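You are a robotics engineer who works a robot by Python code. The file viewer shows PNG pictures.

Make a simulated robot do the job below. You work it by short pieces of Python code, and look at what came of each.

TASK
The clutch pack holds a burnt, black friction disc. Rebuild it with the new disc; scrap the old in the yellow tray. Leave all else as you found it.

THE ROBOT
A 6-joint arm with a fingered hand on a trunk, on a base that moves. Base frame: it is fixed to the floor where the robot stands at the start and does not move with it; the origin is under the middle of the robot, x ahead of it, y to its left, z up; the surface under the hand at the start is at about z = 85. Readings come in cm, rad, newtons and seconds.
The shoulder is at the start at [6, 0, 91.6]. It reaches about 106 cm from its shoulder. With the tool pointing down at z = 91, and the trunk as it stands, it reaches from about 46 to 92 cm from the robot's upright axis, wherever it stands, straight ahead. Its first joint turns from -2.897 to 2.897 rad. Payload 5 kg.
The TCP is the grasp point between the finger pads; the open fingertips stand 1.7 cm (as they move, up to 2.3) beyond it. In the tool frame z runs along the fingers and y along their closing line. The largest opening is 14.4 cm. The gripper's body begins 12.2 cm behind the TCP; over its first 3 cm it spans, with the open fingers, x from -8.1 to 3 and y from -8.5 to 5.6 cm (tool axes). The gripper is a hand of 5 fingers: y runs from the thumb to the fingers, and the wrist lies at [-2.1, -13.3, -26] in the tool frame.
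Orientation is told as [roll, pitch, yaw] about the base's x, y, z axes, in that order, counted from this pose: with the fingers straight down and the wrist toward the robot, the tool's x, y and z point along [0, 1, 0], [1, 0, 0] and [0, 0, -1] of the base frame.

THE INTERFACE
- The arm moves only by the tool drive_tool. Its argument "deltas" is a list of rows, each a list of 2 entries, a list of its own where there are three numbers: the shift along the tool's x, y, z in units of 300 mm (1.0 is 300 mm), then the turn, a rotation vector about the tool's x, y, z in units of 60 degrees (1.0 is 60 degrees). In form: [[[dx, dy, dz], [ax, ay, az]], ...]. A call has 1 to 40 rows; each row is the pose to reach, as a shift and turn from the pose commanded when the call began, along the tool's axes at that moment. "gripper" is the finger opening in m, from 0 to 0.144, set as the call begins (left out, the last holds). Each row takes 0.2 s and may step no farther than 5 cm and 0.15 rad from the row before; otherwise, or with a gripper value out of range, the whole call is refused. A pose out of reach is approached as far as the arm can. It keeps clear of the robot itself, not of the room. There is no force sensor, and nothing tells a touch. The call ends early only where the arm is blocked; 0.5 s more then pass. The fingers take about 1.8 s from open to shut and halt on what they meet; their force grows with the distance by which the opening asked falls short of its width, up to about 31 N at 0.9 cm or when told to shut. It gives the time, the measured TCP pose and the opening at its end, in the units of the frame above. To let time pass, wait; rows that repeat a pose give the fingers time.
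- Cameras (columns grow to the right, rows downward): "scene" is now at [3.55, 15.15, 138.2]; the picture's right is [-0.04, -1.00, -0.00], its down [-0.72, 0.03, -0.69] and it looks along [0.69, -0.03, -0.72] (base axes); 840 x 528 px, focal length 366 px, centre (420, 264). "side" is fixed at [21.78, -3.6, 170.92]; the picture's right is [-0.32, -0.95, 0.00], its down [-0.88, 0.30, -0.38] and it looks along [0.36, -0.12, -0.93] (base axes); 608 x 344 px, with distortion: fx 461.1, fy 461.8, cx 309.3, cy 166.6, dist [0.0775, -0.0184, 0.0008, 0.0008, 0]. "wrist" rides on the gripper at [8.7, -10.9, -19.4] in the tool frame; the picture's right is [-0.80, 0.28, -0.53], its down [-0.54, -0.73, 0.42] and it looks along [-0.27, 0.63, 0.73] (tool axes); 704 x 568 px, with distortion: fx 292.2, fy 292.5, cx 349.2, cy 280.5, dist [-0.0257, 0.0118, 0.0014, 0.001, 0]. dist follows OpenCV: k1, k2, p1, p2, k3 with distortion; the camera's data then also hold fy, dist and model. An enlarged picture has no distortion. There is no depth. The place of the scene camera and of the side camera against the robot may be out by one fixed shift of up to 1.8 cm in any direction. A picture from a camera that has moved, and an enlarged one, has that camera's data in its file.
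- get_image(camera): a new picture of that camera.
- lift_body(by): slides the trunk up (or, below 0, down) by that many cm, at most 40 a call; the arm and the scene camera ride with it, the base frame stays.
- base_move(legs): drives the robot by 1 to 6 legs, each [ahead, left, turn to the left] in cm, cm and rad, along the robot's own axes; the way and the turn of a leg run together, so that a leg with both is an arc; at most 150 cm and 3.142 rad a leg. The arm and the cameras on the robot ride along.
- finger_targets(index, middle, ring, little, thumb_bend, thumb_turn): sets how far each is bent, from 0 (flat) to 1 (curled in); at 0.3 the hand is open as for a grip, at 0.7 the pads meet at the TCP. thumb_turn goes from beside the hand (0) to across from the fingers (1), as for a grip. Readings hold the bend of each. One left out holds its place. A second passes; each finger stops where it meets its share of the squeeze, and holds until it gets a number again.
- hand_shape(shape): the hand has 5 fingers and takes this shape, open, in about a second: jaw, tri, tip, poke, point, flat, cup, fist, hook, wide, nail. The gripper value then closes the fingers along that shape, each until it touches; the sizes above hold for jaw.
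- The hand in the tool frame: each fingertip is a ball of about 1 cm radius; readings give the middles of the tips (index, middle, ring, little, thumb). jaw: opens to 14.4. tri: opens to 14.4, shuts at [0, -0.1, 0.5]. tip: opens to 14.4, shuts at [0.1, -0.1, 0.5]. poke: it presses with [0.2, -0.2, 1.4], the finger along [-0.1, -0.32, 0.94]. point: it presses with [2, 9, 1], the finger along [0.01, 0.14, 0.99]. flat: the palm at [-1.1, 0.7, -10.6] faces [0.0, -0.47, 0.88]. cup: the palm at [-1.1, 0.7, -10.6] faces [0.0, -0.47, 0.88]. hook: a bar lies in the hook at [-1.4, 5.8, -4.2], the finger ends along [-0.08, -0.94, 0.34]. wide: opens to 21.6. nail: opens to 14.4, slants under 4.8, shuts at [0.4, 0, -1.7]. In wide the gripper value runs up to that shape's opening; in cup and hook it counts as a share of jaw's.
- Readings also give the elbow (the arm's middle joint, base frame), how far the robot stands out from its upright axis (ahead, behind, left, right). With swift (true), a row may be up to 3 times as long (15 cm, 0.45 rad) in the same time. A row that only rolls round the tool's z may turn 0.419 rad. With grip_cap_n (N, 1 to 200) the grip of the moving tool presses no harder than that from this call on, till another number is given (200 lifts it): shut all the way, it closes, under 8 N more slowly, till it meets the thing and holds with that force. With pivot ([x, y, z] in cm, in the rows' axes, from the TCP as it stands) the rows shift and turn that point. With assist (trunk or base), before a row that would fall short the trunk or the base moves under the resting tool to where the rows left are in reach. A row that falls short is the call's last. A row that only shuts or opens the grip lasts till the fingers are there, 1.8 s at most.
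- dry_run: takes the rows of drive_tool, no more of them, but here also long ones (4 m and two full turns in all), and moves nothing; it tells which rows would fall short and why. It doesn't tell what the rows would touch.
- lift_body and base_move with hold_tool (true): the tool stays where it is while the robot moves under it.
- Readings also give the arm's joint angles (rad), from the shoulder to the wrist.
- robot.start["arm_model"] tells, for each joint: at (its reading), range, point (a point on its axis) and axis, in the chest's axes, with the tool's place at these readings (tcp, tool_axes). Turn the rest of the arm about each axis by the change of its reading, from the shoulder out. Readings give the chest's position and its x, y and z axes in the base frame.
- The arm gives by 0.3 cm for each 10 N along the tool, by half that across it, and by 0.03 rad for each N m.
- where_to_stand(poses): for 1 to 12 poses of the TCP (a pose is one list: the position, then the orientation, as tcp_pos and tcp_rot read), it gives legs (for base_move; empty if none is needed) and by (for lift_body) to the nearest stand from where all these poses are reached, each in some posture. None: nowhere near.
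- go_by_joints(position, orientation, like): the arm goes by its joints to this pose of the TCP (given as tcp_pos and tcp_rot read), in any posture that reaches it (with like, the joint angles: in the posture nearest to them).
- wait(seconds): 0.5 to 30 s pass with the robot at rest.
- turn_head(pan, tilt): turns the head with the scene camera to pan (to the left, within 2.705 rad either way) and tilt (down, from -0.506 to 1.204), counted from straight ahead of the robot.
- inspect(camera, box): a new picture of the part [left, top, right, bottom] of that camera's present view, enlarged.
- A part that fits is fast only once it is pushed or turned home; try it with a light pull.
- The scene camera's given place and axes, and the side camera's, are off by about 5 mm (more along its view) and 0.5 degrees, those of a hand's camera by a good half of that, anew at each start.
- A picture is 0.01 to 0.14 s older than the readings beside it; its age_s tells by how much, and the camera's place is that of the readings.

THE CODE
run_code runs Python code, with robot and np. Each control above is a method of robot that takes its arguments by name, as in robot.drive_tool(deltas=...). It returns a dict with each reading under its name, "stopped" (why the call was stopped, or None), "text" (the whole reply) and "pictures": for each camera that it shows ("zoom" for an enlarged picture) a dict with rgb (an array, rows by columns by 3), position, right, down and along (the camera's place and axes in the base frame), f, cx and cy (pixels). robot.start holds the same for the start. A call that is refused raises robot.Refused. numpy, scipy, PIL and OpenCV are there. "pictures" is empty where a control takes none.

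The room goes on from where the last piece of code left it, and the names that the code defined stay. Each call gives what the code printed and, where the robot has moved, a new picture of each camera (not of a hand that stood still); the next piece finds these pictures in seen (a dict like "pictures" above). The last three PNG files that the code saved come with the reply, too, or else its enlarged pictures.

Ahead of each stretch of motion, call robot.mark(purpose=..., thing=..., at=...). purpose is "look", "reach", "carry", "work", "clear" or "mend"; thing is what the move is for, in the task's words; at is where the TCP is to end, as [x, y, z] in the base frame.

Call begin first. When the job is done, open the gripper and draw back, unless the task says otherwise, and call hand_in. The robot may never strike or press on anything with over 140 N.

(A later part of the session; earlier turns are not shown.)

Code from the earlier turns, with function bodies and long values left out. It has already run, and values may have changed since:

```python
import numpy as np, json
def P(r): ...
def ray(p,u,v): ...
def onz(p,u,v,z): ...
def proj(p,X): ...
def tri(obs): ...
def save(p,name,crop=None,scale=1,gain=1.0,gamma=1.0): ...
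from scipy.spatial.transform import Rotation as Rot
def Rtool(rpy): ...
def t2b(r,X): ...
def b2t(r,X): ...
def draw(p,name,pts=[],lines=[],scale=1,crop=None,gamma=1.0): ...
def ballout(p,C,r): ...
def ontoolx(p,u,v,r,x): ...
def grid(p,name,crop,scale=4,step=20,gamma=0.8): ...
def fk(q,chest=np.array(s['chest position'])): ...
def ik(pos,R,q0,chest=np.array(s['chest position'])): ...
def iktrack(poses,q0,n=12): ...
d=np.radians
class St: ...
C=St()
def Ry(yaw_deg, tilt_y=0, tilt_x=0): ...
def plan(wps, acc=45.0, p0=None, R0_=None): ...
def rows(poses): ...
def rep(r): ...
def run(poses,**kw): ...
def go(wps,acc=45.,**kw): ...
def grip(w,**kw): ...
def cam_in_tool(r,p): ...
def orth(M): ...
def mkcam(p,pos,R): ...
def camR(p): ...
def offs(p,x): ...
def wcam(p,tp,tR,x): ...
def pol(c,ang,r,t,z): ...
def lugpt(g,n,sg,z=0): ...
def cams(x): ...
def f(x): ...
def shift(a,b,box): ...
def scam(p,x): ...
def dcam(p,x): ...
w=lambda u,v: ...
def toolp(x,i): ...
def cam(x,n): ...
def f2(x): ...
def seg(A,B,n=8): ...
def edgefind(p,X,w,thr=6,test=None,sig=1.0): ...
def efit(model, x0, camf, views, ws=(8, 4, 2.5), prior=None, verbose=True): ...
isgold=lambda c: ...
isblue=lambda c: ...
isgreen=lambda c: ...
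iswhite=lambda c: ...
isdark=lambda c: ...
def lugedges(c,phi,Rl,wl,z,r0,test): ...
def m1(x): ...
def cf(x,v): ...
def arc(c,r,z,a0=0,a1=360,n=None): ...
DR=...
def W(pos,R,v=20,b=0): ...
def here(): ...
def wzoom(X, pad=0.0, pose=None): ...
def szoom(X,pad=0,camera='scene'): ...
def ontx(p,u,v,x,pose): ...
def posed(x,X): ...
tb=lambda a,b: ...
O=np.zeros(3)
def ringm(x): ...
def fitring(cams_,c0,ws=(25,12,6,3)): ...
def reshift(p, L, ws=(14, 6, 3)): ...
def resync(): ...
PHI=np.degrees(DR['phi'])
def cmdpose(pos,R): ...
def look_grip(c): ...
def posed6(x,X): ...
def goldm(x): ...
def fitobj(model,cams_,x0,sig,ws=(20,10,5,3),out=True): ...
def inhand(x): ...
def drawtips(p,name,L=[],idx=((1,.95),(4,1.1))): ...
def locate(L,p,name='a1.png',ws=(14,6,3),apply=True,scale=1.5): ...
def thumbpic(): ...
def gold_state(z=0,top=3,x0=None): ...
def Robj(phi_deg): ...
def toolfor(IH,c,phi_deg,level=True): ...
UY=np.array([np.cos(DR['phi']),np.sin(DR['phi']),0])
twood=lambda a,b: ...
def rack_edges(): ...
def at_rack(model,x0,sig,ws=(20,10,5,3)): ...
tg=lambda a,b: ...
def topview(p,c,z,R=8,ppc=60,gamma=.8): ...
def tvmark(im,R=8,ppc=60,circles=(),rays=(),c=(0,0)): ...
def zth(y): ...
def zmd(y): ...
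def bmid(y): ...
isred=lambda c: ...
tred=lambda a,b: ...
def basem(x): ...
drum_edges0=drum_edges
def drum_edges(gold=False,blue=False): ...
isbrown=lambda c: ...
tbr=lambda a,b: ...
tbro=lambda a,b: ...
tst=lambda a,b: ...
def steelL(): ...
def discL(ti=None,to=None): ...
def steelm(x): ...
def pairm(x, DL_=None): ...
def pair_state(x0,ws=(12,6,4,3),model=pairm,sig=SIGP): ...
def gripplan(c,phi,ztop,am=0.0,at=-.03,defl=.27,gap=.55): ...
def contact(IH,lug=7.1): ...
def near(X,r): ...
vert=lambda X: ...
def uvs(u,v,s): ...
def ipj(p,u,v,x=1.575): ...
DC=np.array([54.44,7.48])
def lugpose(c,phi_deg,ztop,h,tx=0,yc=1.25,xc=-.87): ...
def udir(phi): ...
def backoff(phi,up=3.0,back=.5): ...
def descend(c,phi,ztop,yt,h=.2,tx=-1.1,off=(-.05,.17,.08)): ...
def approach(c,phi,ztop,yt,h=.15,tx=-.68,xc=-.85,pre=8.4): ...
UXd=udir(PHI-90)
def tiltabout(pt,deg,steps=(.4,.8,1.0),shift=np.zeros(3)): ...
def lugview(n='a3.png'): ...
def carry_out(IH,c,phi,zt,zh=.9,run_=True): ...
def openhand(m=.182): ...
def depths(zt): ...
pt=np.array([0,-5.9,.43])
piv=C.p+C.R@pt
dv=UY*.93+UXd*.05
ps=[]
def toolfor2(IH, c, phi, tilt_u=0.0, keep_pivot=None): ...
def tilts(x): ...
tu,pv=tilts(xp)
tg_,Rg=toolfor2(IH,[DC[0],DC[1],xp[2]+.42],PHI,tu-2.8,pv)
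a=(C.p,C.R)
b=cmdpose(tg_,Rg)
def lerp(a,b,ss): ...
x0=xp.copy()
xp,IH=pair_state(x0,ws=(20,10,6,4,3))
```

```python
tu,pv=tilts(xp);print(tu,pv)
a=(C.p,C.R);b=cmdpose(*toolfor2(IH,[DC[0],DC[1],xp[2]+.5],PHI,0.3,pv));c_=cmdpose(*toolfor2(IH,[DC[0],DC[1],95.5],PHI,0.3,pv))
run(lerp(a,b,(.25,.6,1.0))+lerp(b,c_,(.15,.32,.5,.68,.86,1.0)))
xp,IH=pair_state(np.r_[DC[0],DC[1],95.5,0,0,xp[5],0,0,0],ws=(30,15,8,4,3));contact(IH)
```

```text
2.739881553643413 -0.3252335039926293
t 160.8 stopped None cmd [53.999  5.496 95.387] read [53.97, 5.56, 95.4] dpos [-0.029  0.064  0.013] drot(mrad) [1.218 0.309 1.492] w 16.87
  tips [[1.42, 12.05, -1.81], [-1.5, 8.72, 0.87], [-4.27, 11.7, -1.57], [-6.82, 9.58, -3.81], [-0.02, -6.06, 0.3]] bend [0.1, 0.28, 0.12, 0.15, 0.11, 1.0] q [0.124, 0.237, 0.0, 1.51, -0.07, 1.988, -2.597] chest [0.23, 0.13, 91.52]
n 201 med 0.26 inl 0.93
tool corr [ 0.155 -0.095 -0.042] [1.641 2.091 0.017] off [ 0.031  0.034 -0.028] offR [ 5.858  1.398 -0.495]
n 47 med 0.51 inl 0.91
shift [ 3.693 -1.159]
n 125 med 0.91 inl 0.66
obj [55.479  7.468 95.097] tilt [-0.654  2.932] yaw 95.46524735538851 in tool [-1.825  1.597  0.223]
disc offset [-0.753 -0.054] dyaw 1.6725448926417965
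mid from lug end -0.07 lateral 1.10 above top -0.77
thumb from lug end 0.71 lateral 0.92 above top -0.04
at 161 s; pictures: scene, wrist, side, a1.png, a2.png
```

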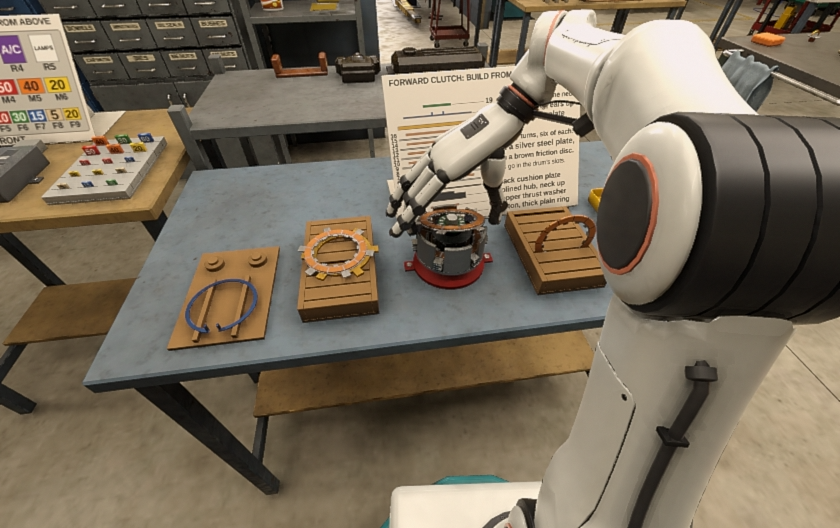

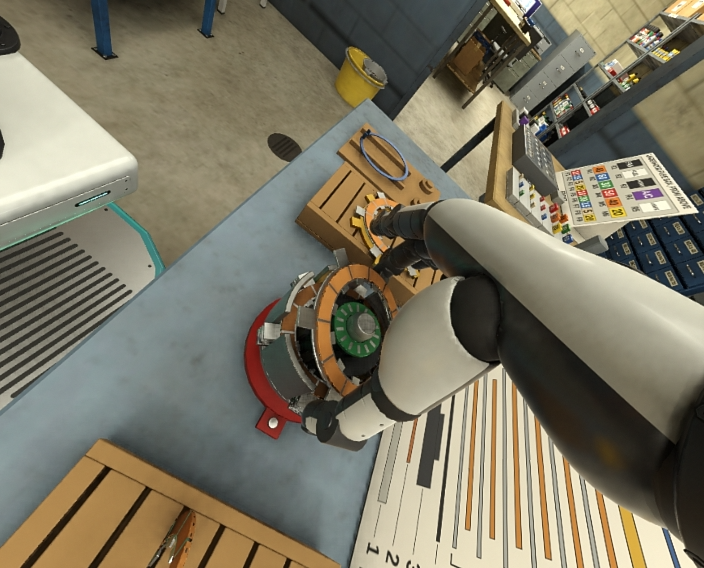

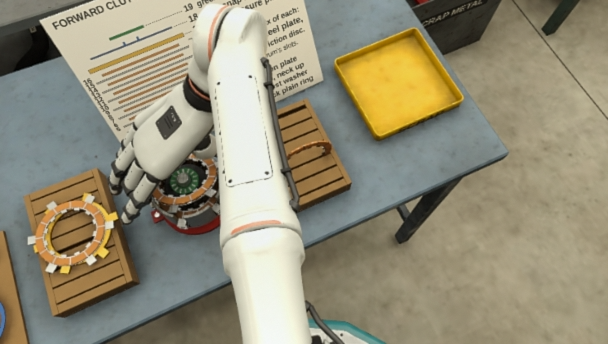

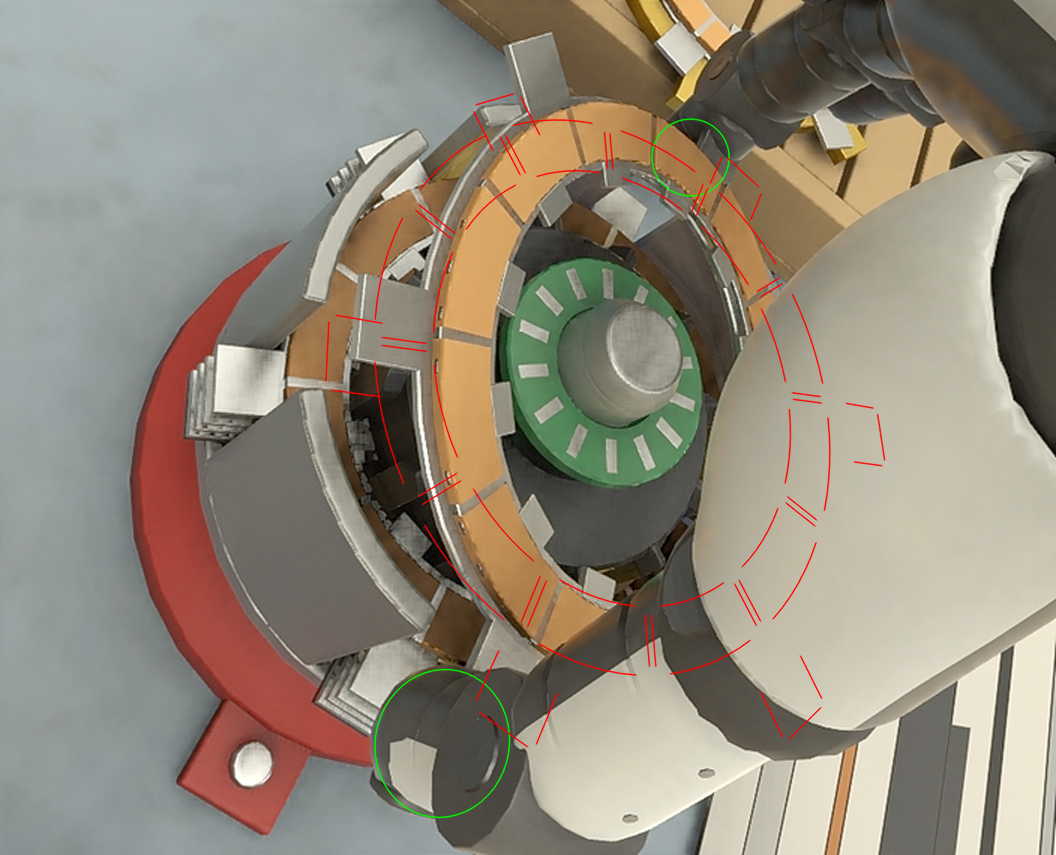

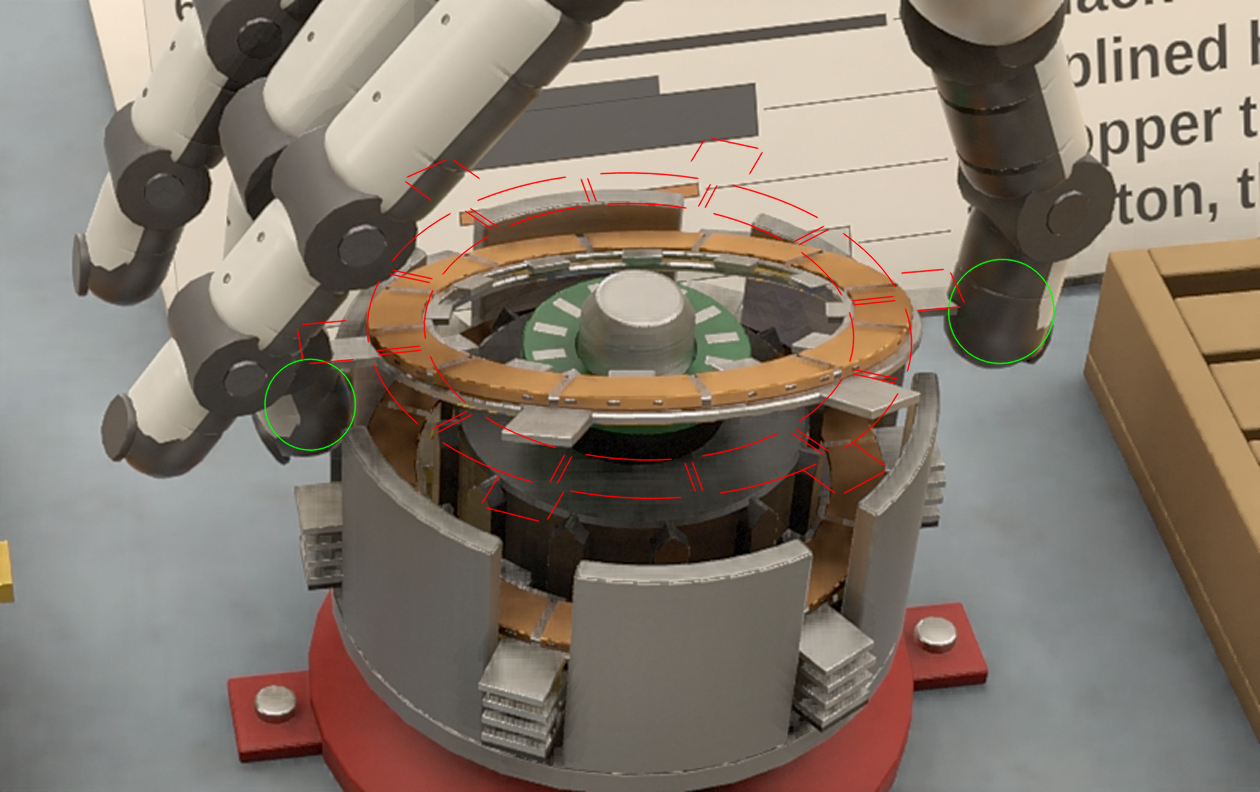

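```python
xp,IH=pair_state(np.r_[54.65,7.4,95.4,d(-2),d(20),d(PHI),0.1,0,0],ws=(40,25,15,8,4,3));contact(IH);print(tilts(xp))
pd_=szoom(np.r_[arc(DR['c'],9,-4),arc(DR['c'],9,3)],2,'side');draw(pd_,'a3.png',lines=[(X,(255,0,0)) for _,X,_ in steelm(xp)],scale=1.6,gamma=.8)
E=posed6(xp,arc(O,5.77,-.2,0,360,72));i=E[:,2].argmin();print('lowest',E[i],np.linalg.norm(E[i,:2]-DC),'max r below rim',np.linalg.norm(E[E[:,2]<94.36,:2]-DC,axis=1).max())
E=posed6(xp,arc(O,4.37,-.2,0,360,72));i=E[:,2].argmin();print('lowest inner',E[i],np.linalg.norm(E[i,:2]-DC))
```

```text
n 176 med 0.25 inl 0.94
tool corr [-0.01  -0.008  0.017] [1.929 1.337 0.002] off [ 0.02   0.026 -0.011] offR [ 6.146  0.644 -0.508]
n 50 med 0.34 inl 0.9
shift [ 3.289 -1.123]
n 381 med 0.38 inl 0.91
obj [54.71   7.344 95.498] tilt [-1.605 21.566] yaw 97.7457594877317 in tool [-1.055  1.636 -0.155]
disc offset [0.169 0.065] dyaw 0.03739369850328034
mid from lug end -0.05 lateral -0.36 above top -1.25
thumb from lug end 0.67 lateral 0.34 above top -0.30
(np.float64(1.3160844022364993), np.float64(21.58606159620244))
lowest [59.965  7.959 93.188] 5.545621288644142 max r below rim 5.890232005559361
lowest inner [58.672  7.809 93.703] 4.244752977099826
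at 161 s; pictures: a1.png, a2.png, a3.png
```

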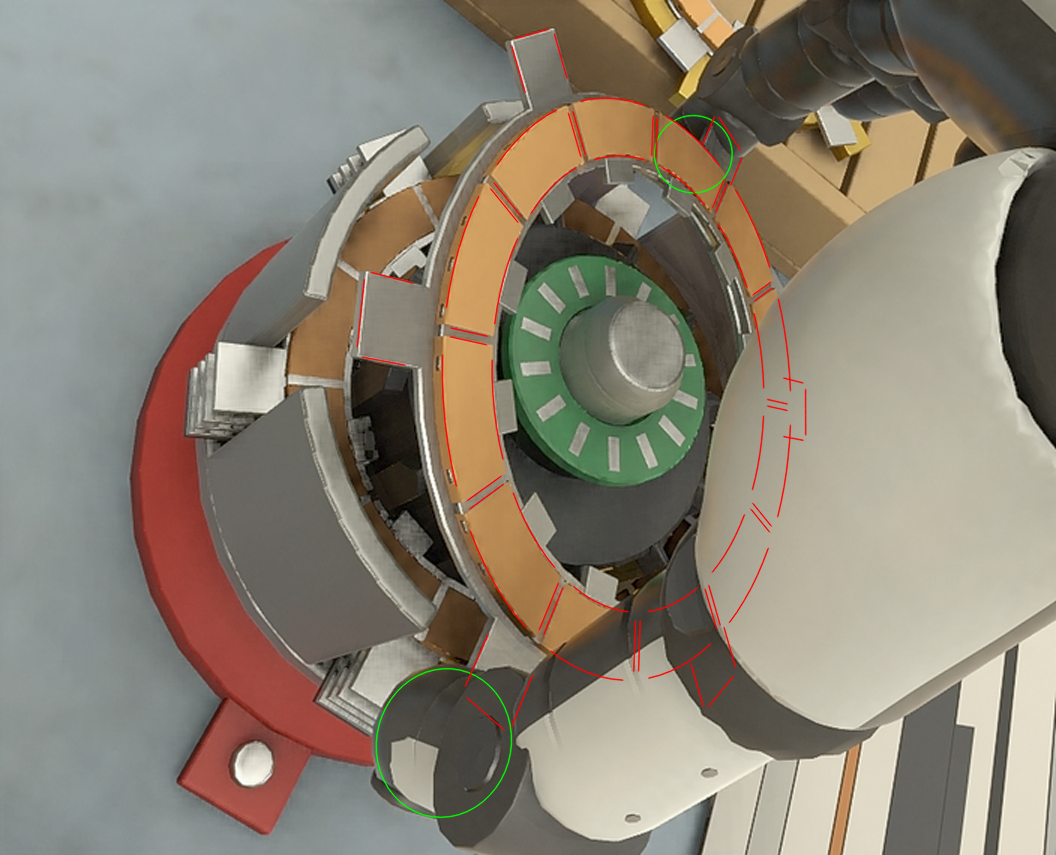

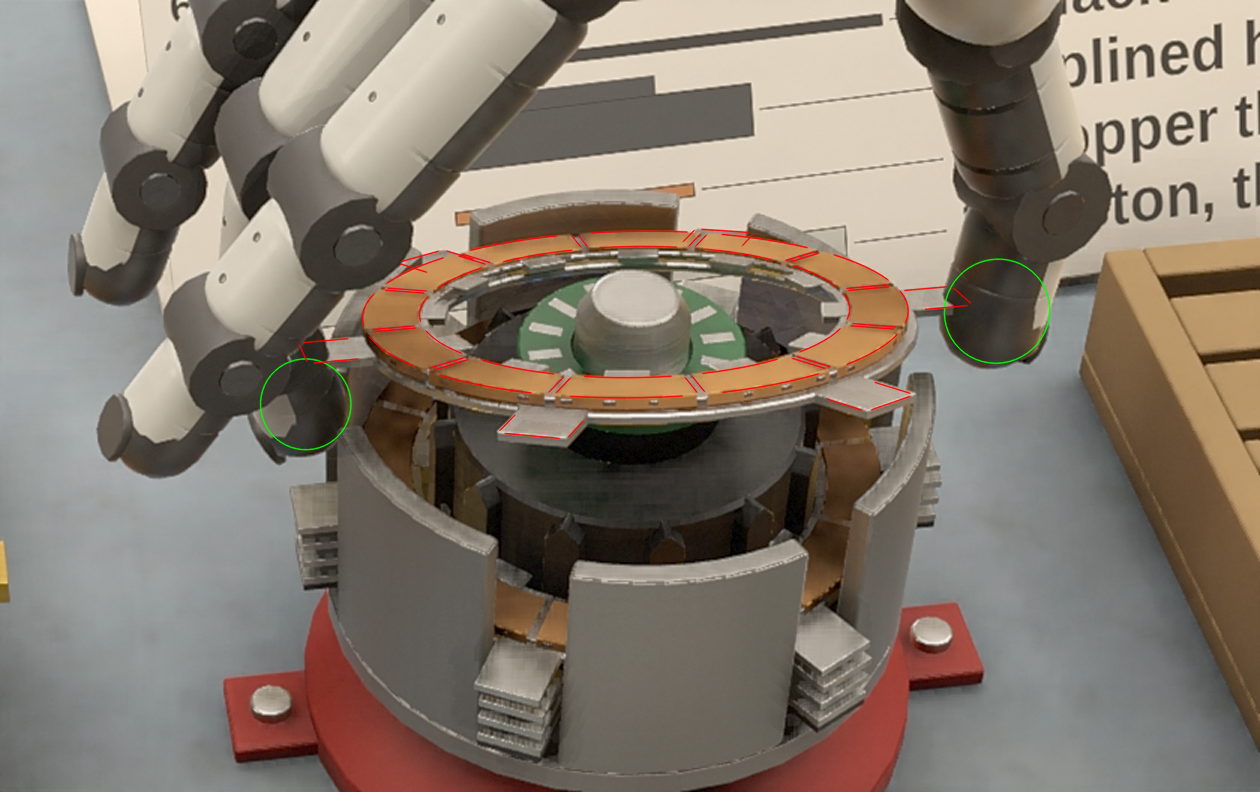

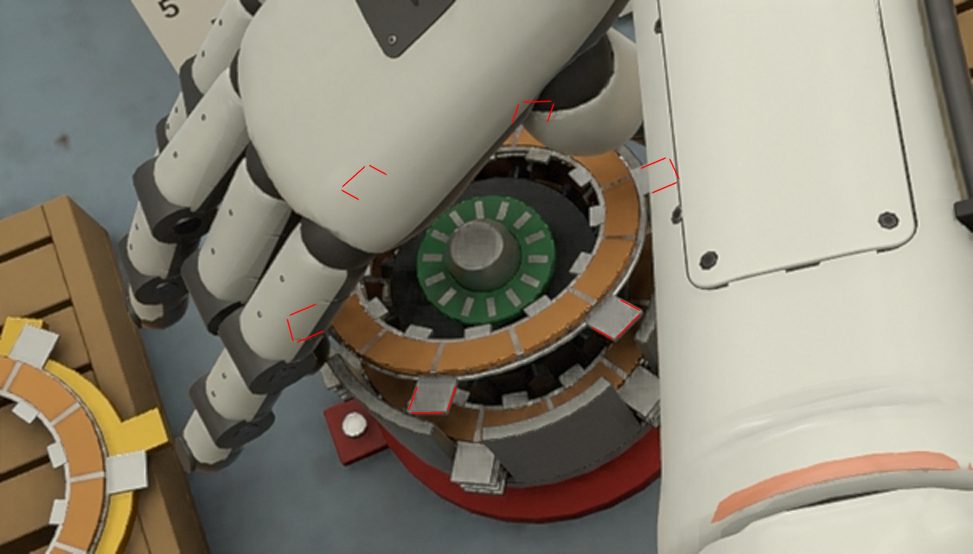

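```python
def rollgrip(deg,ss,shift=np.zeros(3)):
    ft=np.array(C.last['fingertips']);m=(ft[1]+ft[4])/2;ax=C.R@(ft[1]-ft[4]);ax/=np.linalg.norm(ax);piv=C.p+C.R@m;ps=[]
    for s in ss:
        Rn=Rot.from_rotvec(ax*d(deg*s)).as_matrix()@C.R;ps.append((piv+shift*min(1,2*s)-Rn@m,Rn))
    return ps
robot.mark(purpose='mend',thing='second steel plate with friction disc',at=[float(v) for v in here()[0]])
ps=rollgrip(-10,(.12,.35,.65,.9,1.0),np.array([-.08,.1,0]));print(robot.dry_run(deltas=rows(rollgrip(-22,np.linspace(.1,1,10))))['text'][:200])
run(ps)
xp,IH=pair_state(np.r_[54.55,7.42,95.5,d(-.5),d(14),d(97),0.17,0.06,0],ws=(40,25,15,8,4,3));contact(IH);print(tilts(xp))
```

```text
every row is in reach
fingertips at the last pose, as now bent (base frame): [[49.2, 17.0, 95.6], [53.4, 14.4, 94.4], [54.5, 18.0, 97.5], [56.4, 16.4, 100.6], [55.2, -0.3, 95.3]]
t 162.0 stopped None cmd [53.837  5.579 95.271] read [53.69, 5.63, 95.26] dpos [-0.147  0.051 -0.011] drot(mrad) [ 2.157 -0.116 -4.786] w 16.89
  tips [[1.42, 12.05, -1.81], [-1.41, 8.53, 0.81], [-4.27, 11.7, -1.57], [-6.82, 9.58, -3.81], [-0.02, -6.06, 0.3]] bend [0.1, 0.29, 0.12, 0.15, 0.11, 1.0] q [0.145, 0.105, 0.0, 1.67, 0.07, 1.784, -2.635] chest [0.13, 0.08, 91.53]
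n 170 med 0.3 inl 0.92
tool corr [-0.045 -0.005 -0.047] [ 2.366  3.068 -0.006] off [-0.024  0.02  -0.058] offR [ 7.515  1.965 -6.8  ]
n 53 med 0.45 inl 0.96
shift [ 3.367 -1.187]
n 381 med 0.39 inl 0.92
obj [54.569  7.355 95.716] tilt [ 0.655 19.564] yaw 97.39796394198801 in tool [-1.18   1.543 -0.362]
disc offset [0.34  0.108] dyaw 0.05198935567264955
mid from lug end -0.22 lateral -0.38 above top -1.68
thumb from lug end 0.61 lateral 0.27 above top -0.29
(np.float64(3.1687759639366133), np.float64(19.316537921769743))
at 162 s; pictures: scene, wrist, side, a1.png, a2.png
```

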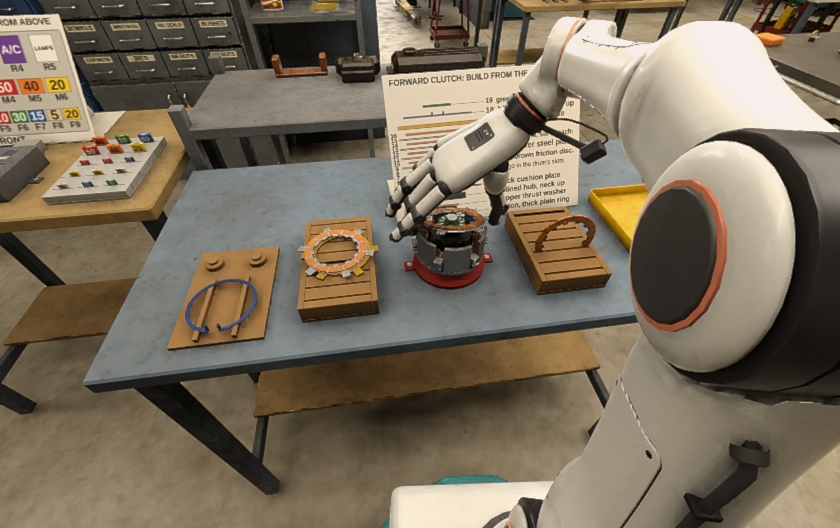

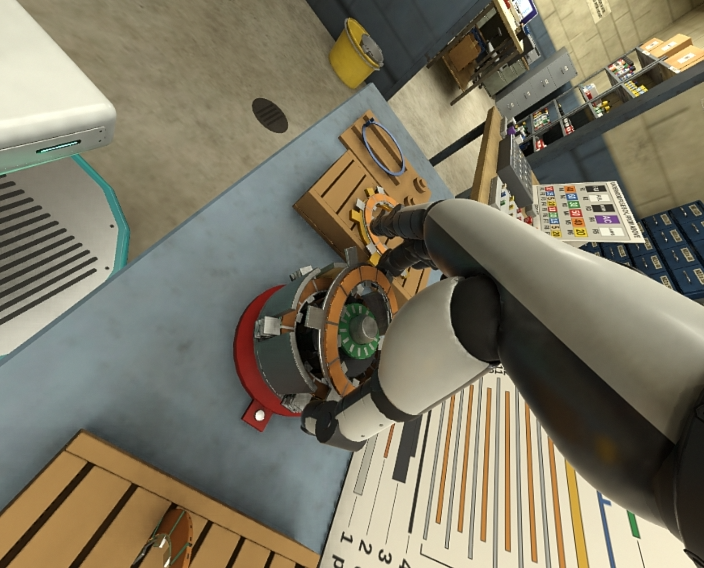

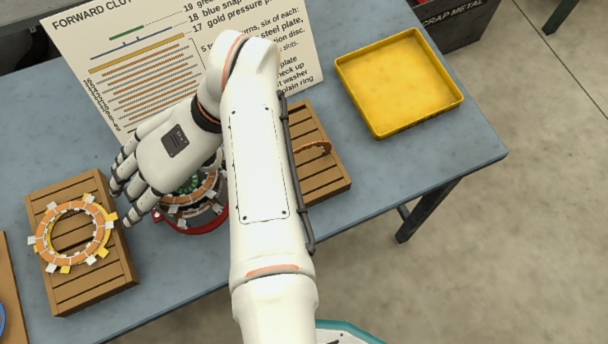

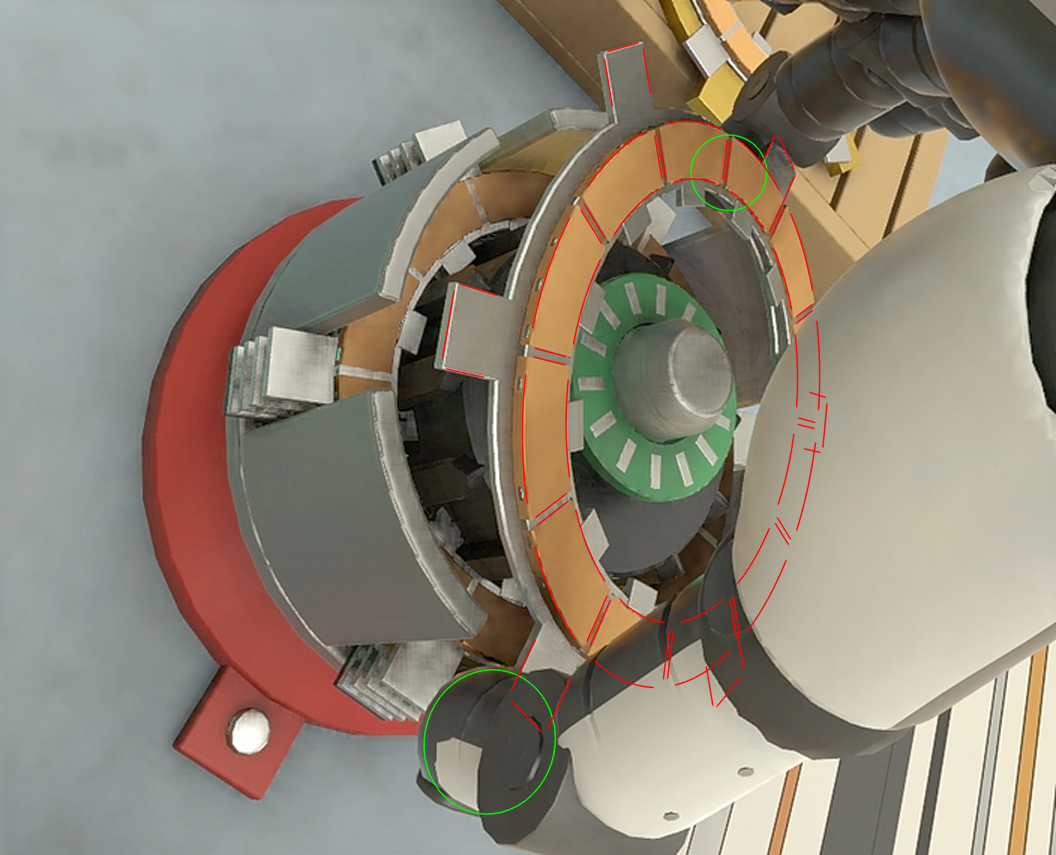

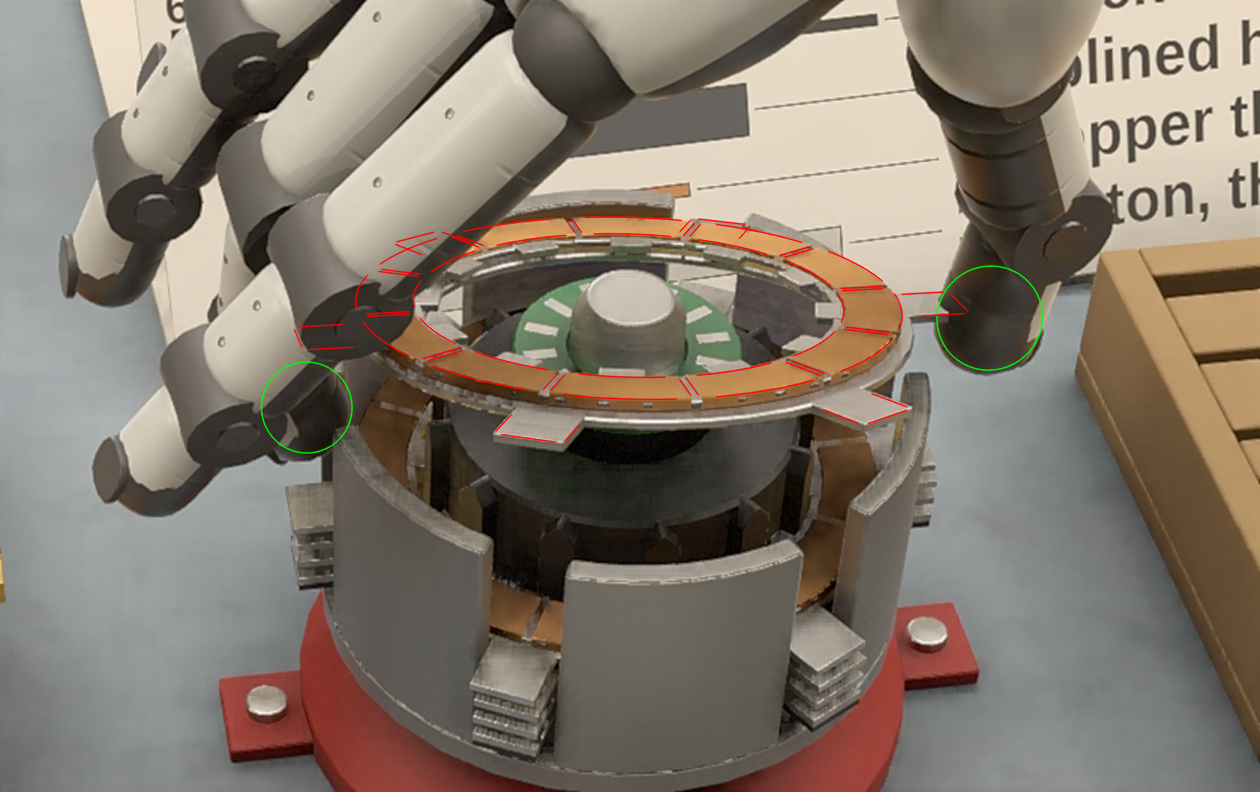

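```python
for c in ['scene','side','wrist']:
    p=robot.get_image(camera=c)['pictures'][c]
    from PIL import Image
    Image.fromarray(p['rgb']).save(f'f_{c}.png')
```

```text
at 162 s; pictures: f_scene.png, f_side.png, f_wrist.png
```

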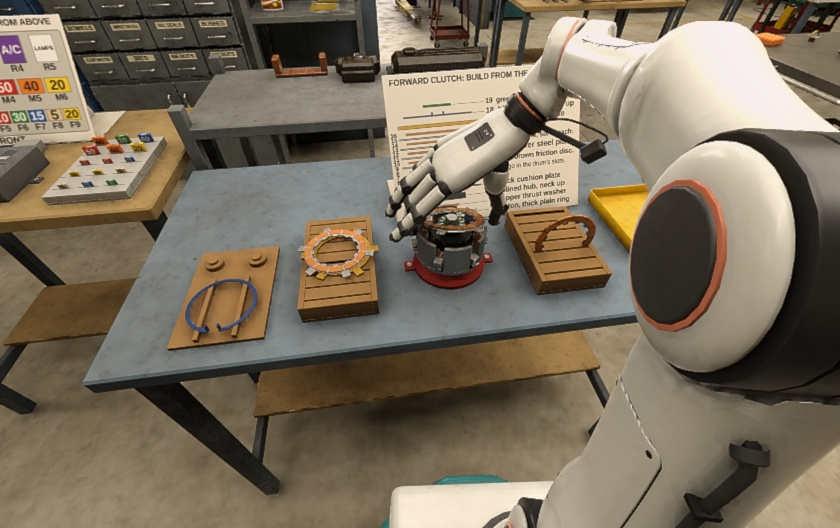

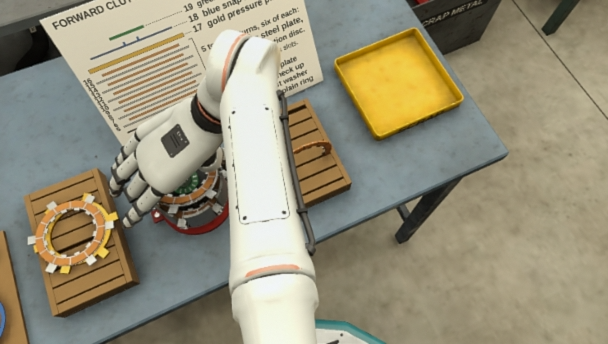

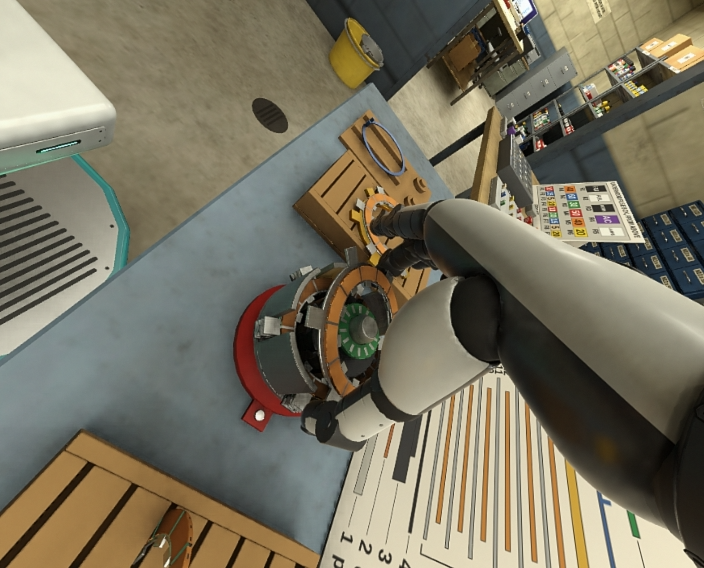

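```python
print(xp, np.degrees(xp[3:6]))
xp,IH=pair_state(xp);contact(IH);print(tilts(xp))
p=szoom(np.r_[arc(DR['c'],9,-6),arc(DR['c'],9,3)],2,'side');save(p,'a3.png',gamma=.7,scale=1.5)
for i,(a,b,r) in enumerate(C.log[-14:]):
    print(r['t'],np.round(a,2),r['tcp_rot'],r['fingertips'][1],r['fingertips'][4],r['bend'])
```

```text
[54.569  7.355 95.716  0.011  0.341  1.7    0.34   0.108  0.001] [ 0.655 19.564 97.398]
n 164 med 0.25 inl 0.94
tool corr [-0.002 -0.003  0.009] [ 2.74   2.859 -0.012] off [-0.026  0.017 -0.049] offR [ 7.89   1.757 -6.806]
n 53 med 0.38 inl 0.96
shift [ 3.156 -1.19 ]
n 377 med 0.38 inl 0.91
obj [54.569  7.35  95.717] tilt [ 0.657 19.562] yaw 97.38522712760962 in tool [-1.18   1.542 -0.354]
disc offset [0.341 0.108] dyaw 0.07979239711152655
mid from lug end -0.22 lateral -0.37 above top -1.67
thumb from lug end 0.61 lateral 0.27 above top -0.29
(np.float64(3.165528515451615), np.float64(19.3149406003262))
139.7 [53.96  5.55 92.15] [-0.003, -0.01, 1.786] [-1.63, 9.21, 0.68] [0.12, -6.05, 0.38] [0.1, 0.26, 0.12, 0.14, 0.1, 1.0]
140.5 [53.94  5.43 92.75] [-0.003, -0.008, 1.786] [-1.59, 8.99, 0.68] [0.1, -5.93, 0.39] [0.1, 0.26, 0.12, 0.14, 0.1, 1.0]
142.0 [53.97  5.43 93.1 ] [-0.003, -0.01, 1.786] [-1.59, 8.99, 0.68] [0.1, -5.93, 0.39] [0.1, 0.26, 0.12, 0.14, 0.1, 1.0]
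143.7 [53.94  5.43 94.3 ] [-0.003, -0.01, 1.786] [-1.59, 8.99, 0.68] [0.1, -5.93, 0.39] [0.1, 0.26, 0.12, 0.14, 0.1, 1.0]
147.3 [53.72 26.33 91.53] [-0.055, 0.005, 2.016] [-1.49, 6.94, 0.99] [-0.02, -5.32, 0.36] [0.1, 0.36, 0.12, 0.14, 0.32, 0.99]
148.9 [53.72 26.33 94.53] [-0.046, 0.029, 2.017] [-1.55, 6.87, 1.01] [-0.02, -5.32, 0.36] [0.1, 0.36, 0.12, 0.14, 0.32, 0.99]
151.2 [54.17  4.14 98.55] [-0.001, -0.002, 1.789] [-1.55, 5.19, 0.61] [-0.02, -5.32, 0.36] [0.47, 0.47, 0.46, 0.47, 0.47, 1.0]
152.5 [54.17  4.14 98.55] [0.0, 0.003, 1.789] [-1.66, 10.32, 0.0] [0.01, -5.43, 0.37] [0.18, 0.22, 0.18, 0.15, 0.44, 0.99]
154.1 [54.02  4.46 91.98] [0.002, 0.005, 1.779] [-1.61, 11.14, -0.12] [0.01, -5.43, 0.37] [0.1, 0.18, 0.12, 0.15, 0.14, 1.0]
155.3 [54.02  4.46 91.98] [0.002, -0.003, 1.782] [-1.6, 9.66, 0.5] [0.1, -5.58, 0.43] [0.1, 0.24, 0.12, 0.15, 0.13, 1.0]
157.2 [53.98  5.35 92.39] [0.0, -0.07, 1.782] [-1.54, 8.95, 0.68] [0.01, -5.95, 0.36] [0.1, 0.27, 0.12, 0.15, 0.11, 1.0]
158.7 [54.    5.42 92.9 ] [0.004, -0.023, 1.784] [-1.5, 8.83, 0.7] [-0.01, -6.0, 0.28] [0.1, 0.27, 0.12, 0.15, 0.11, 1.0]
160.8 [54.    5.5  95.39] [0.008, 0.02, 1.783] [-1.5, 8.72, 0.87] [-0.02, -6.06, 0.3] [0.1, 0.28, 0.12, 0.15, 0.11, 1.0]
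162.0 [53.84  5.58 95.27] [-0.166, 0.037, 1.782] [-1.41, 8.53, 0.81] [-0.02, -6.06, 0.3] [0.1, 0.29, 0.12, 0.15, 0.11, 1.0]
at 162 s; pictures: a1.png, a2.png, a3.png
```

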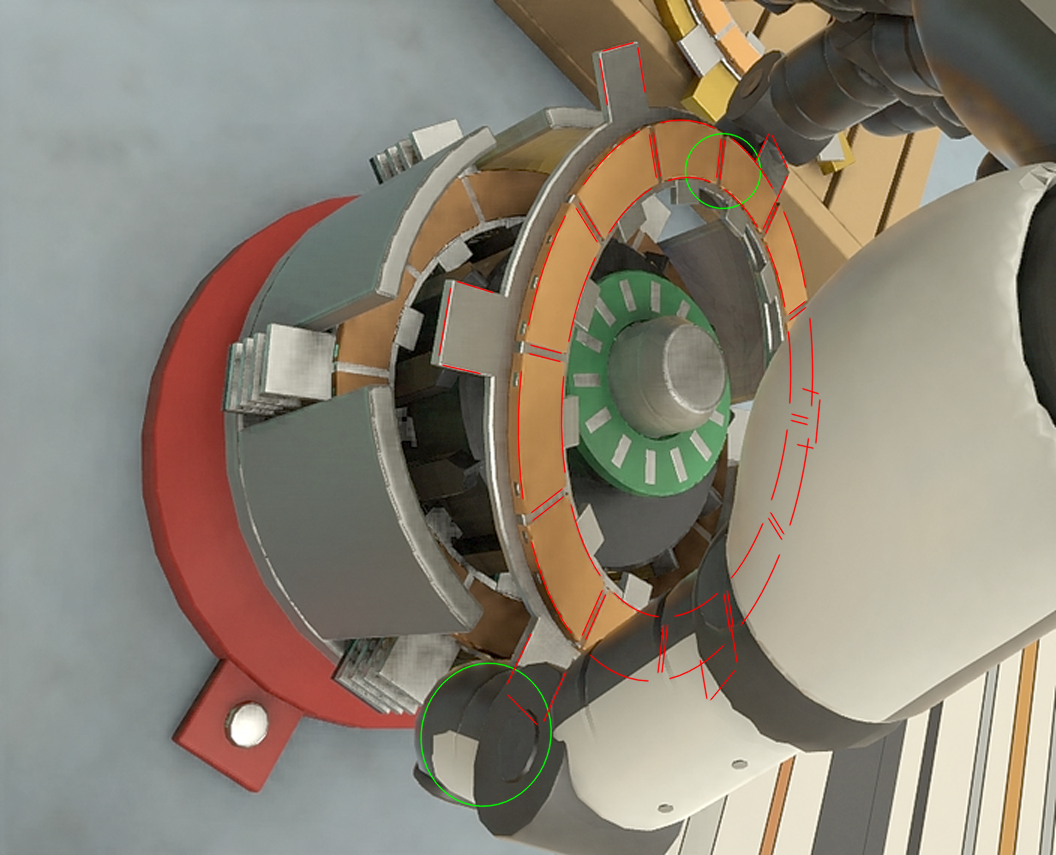

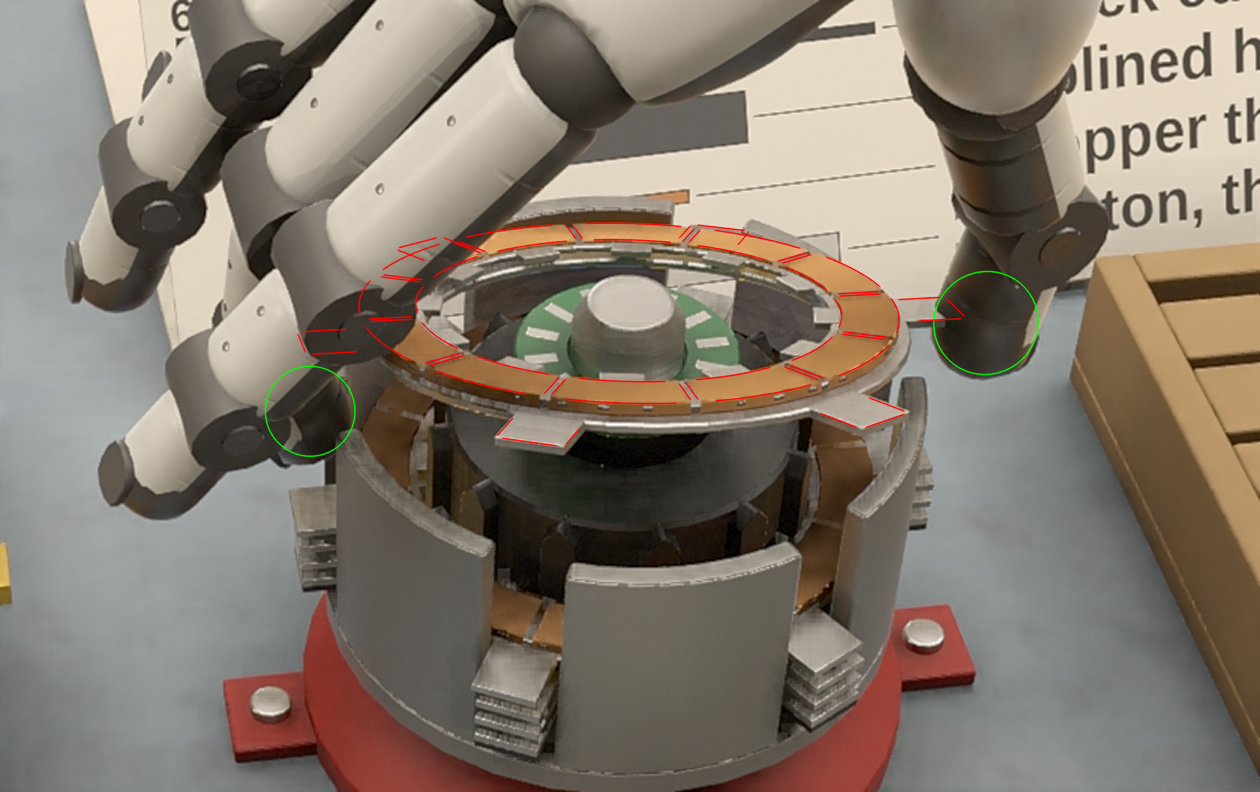

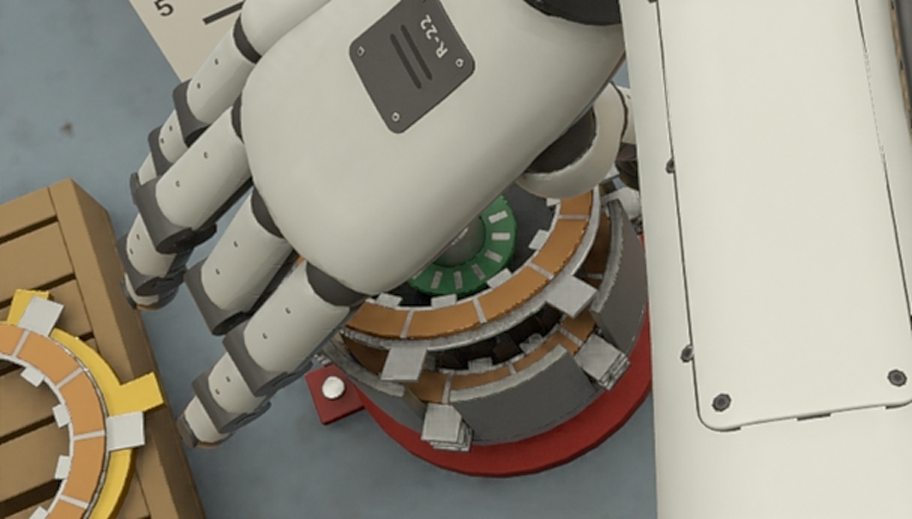

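```python
def tipsw():
    tp,tR=here();return tp+np.array(C.last['fingertips'])@tR.T
def tipsd(c=None,phi=None):
    c=DC if c is None else c;phi=PHI if phi is None else phi
    u=udir(phi);v=np.cross([0,0,1],u);T=tipsw()
    for nm,i in(('mid',1),('thumb',4)):
        q=T[i]-np.r_[c[:2],0];print(nm,'along %.2f lateral(+front) %.2f z %.2f'%(q@u,q@v,T[i][2]))
tipsd();print(UY,UXd,DR)
psn=reshift(szoom(np.r_[arc(DR['c'],5,-3),arc(DR['c'],5,1)],2),drum_edges0())
cc=np.r_[DC[:2],93.5]
draw(psn,'a1.png',lines=[(arc(cc,3.8,0),(255,0,0)),(arc(cc,3.8,-1.2),(0,255,0))],scale=1.5,gamma=.55)
pw=locate(drum_edges(),wzoom(np.r_[arc(DR['c'],6.5,-3),arc(DR['c'],6.5,1)]),None)
draw(pw,'a2.png',lines=[(arc(cc,3.8,0),(255,0,0))],scale=1.5,gamma=.55)
```

```text
mid along 6.82 lateral(+front) 0.12 z 94.39
thumb along -7.83 lateral(+front) 0.21 z 95.12
[-0.116  0.993  0.   ] [0.993 0.116 0.   ] {'c': array([54.45,  7.46, 93.44]), 'phi': 1.687, 'Rl': 7.104248999999999, 'wl': 0.692, 'Rgi': 4.375086, 'Rbi': 5.176482999999999, 'hb': 0.22, 'Rg': 2.3931579999999997, 'hg': 1.645, 'Rwi': 5.952804999999999, 'Rwo': 6.4161909999999995, 'hw': 0.915}
n 54 med 0.48 inl 0.81
shift [ 5.079 -1.659]
n 127 med 0.23 inl 0.91
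tool corr [ 0.011  0.007 -0.016] [1.863 5.088 0.036] off [-0.015  0.025 -0.065] offR [ 7.005  3.983 -6.763]
at 162 s; pictures: a1.png, a2.png
```

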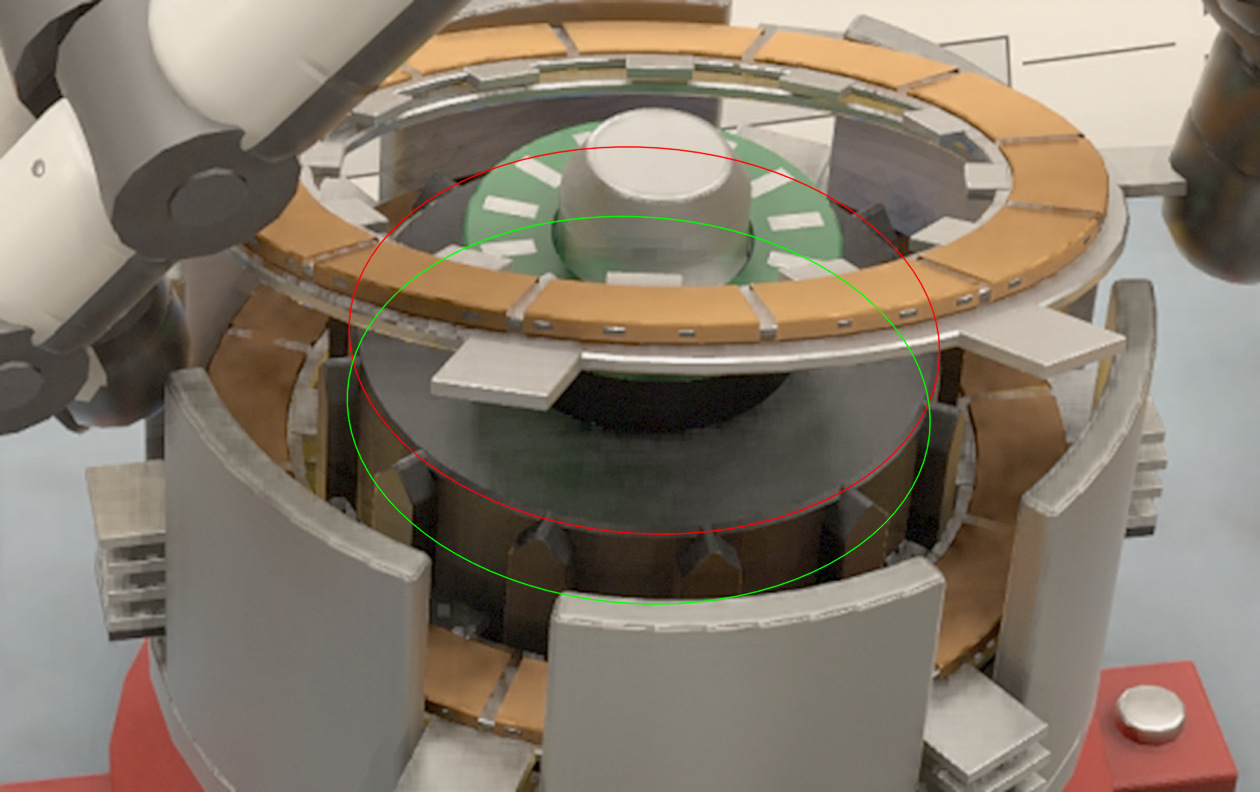

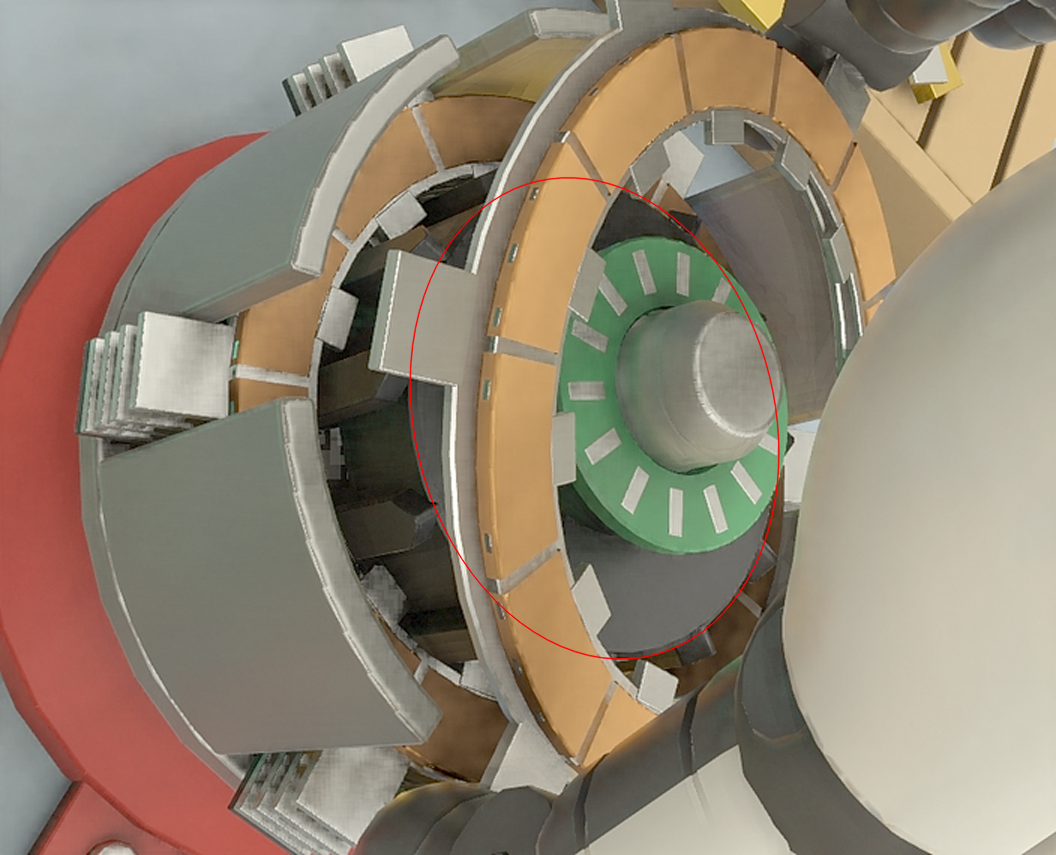

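```python
robot.mark(purpose='mend',thing='steel plate with friction disc',at=[53.8,5.6,93.1])
pt=np.array(C.last['fingertips'][1]);piv=C.p+C.R@pt;ps=[]
for s in (.1,.3,.5,.7,.9,1.):
    Rn=Rot.from_rotvec(UXd*d(3.0*s*s)).as_matrix()@C.R
    ps.append((piv+np.array([0,0,-1.72*s])-Rn@pt,Rn))
print(ps[-1][0],ps[-1][0]+ps[-1][1]@np.array(C.last['fingertips'][4]))
run(ps)
x0=xp.copy();x0[2]-=2.1;x0[3]+=d(3);x0[4]=d(15)
xp,IH=pair_state(x0,ws=(24,12,6,4,3));contact(IH);print(tilts(xp));tipsd()
```

```text
[53.841  5.544 93.099] [55.207 -0.356 92.728]
t 163.4 stopped None cmd [53.841  5.544 93.099] read [53.71, 5.69, 93.1] dpos [-0.131  0.146  0.001] drot(mrad) [-4.4   -3.37  -2.765] w 16.89
  tips [[1.42, 12.05, -1.81], [-1.41, 8.53, 0.81], [-4.27, 11.7, -1.57], [-6.82, 9.58, -3.81], [0.07, -6.05, 0.36]] bend [0.1, 0.29, 0.12, 0.15, 0.11, 1.0] q [0.168, 0.122, 0.0, 1.716, 0.126, 1.756, -2.683] chest [0.13, 0.08, 91.54]
n 147 med 0.28 inl 0.94
tool corr [-0.083  0.065  0.092] [ 2.721  0.414 -0.013] off [-0.099  0.089  0.027] offR [ 1.319 -3.941 -4.791]
n 41 med 0.37 inl 0.93
shift [ 4.116 -1.125]
n 330 med 0.43 inl 0.91
obj [54.478  7.305 93.799] tilt [ 3.572 16.615] yaw 97.52681650457905 in tool [-1.168  1.489 -0.457]
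disc offset [0.27  0.084] dyaw -0.9084680456914771
mid from lug end -0.17 lateral -0.30 above top -1.79
thumb from lug end 0.57 lateral 0.25 above top -0.46
(np.float64(5.717649596037245), np.float64(16.003631229730697))
mid along 6.89 lateral(+front) 0.19 z 92.69
thumb along -7.77 lateral(+front) 0.34 z 92.68
at 163 s; pictures: scene, wrist, side, a1.png, a2.png
```

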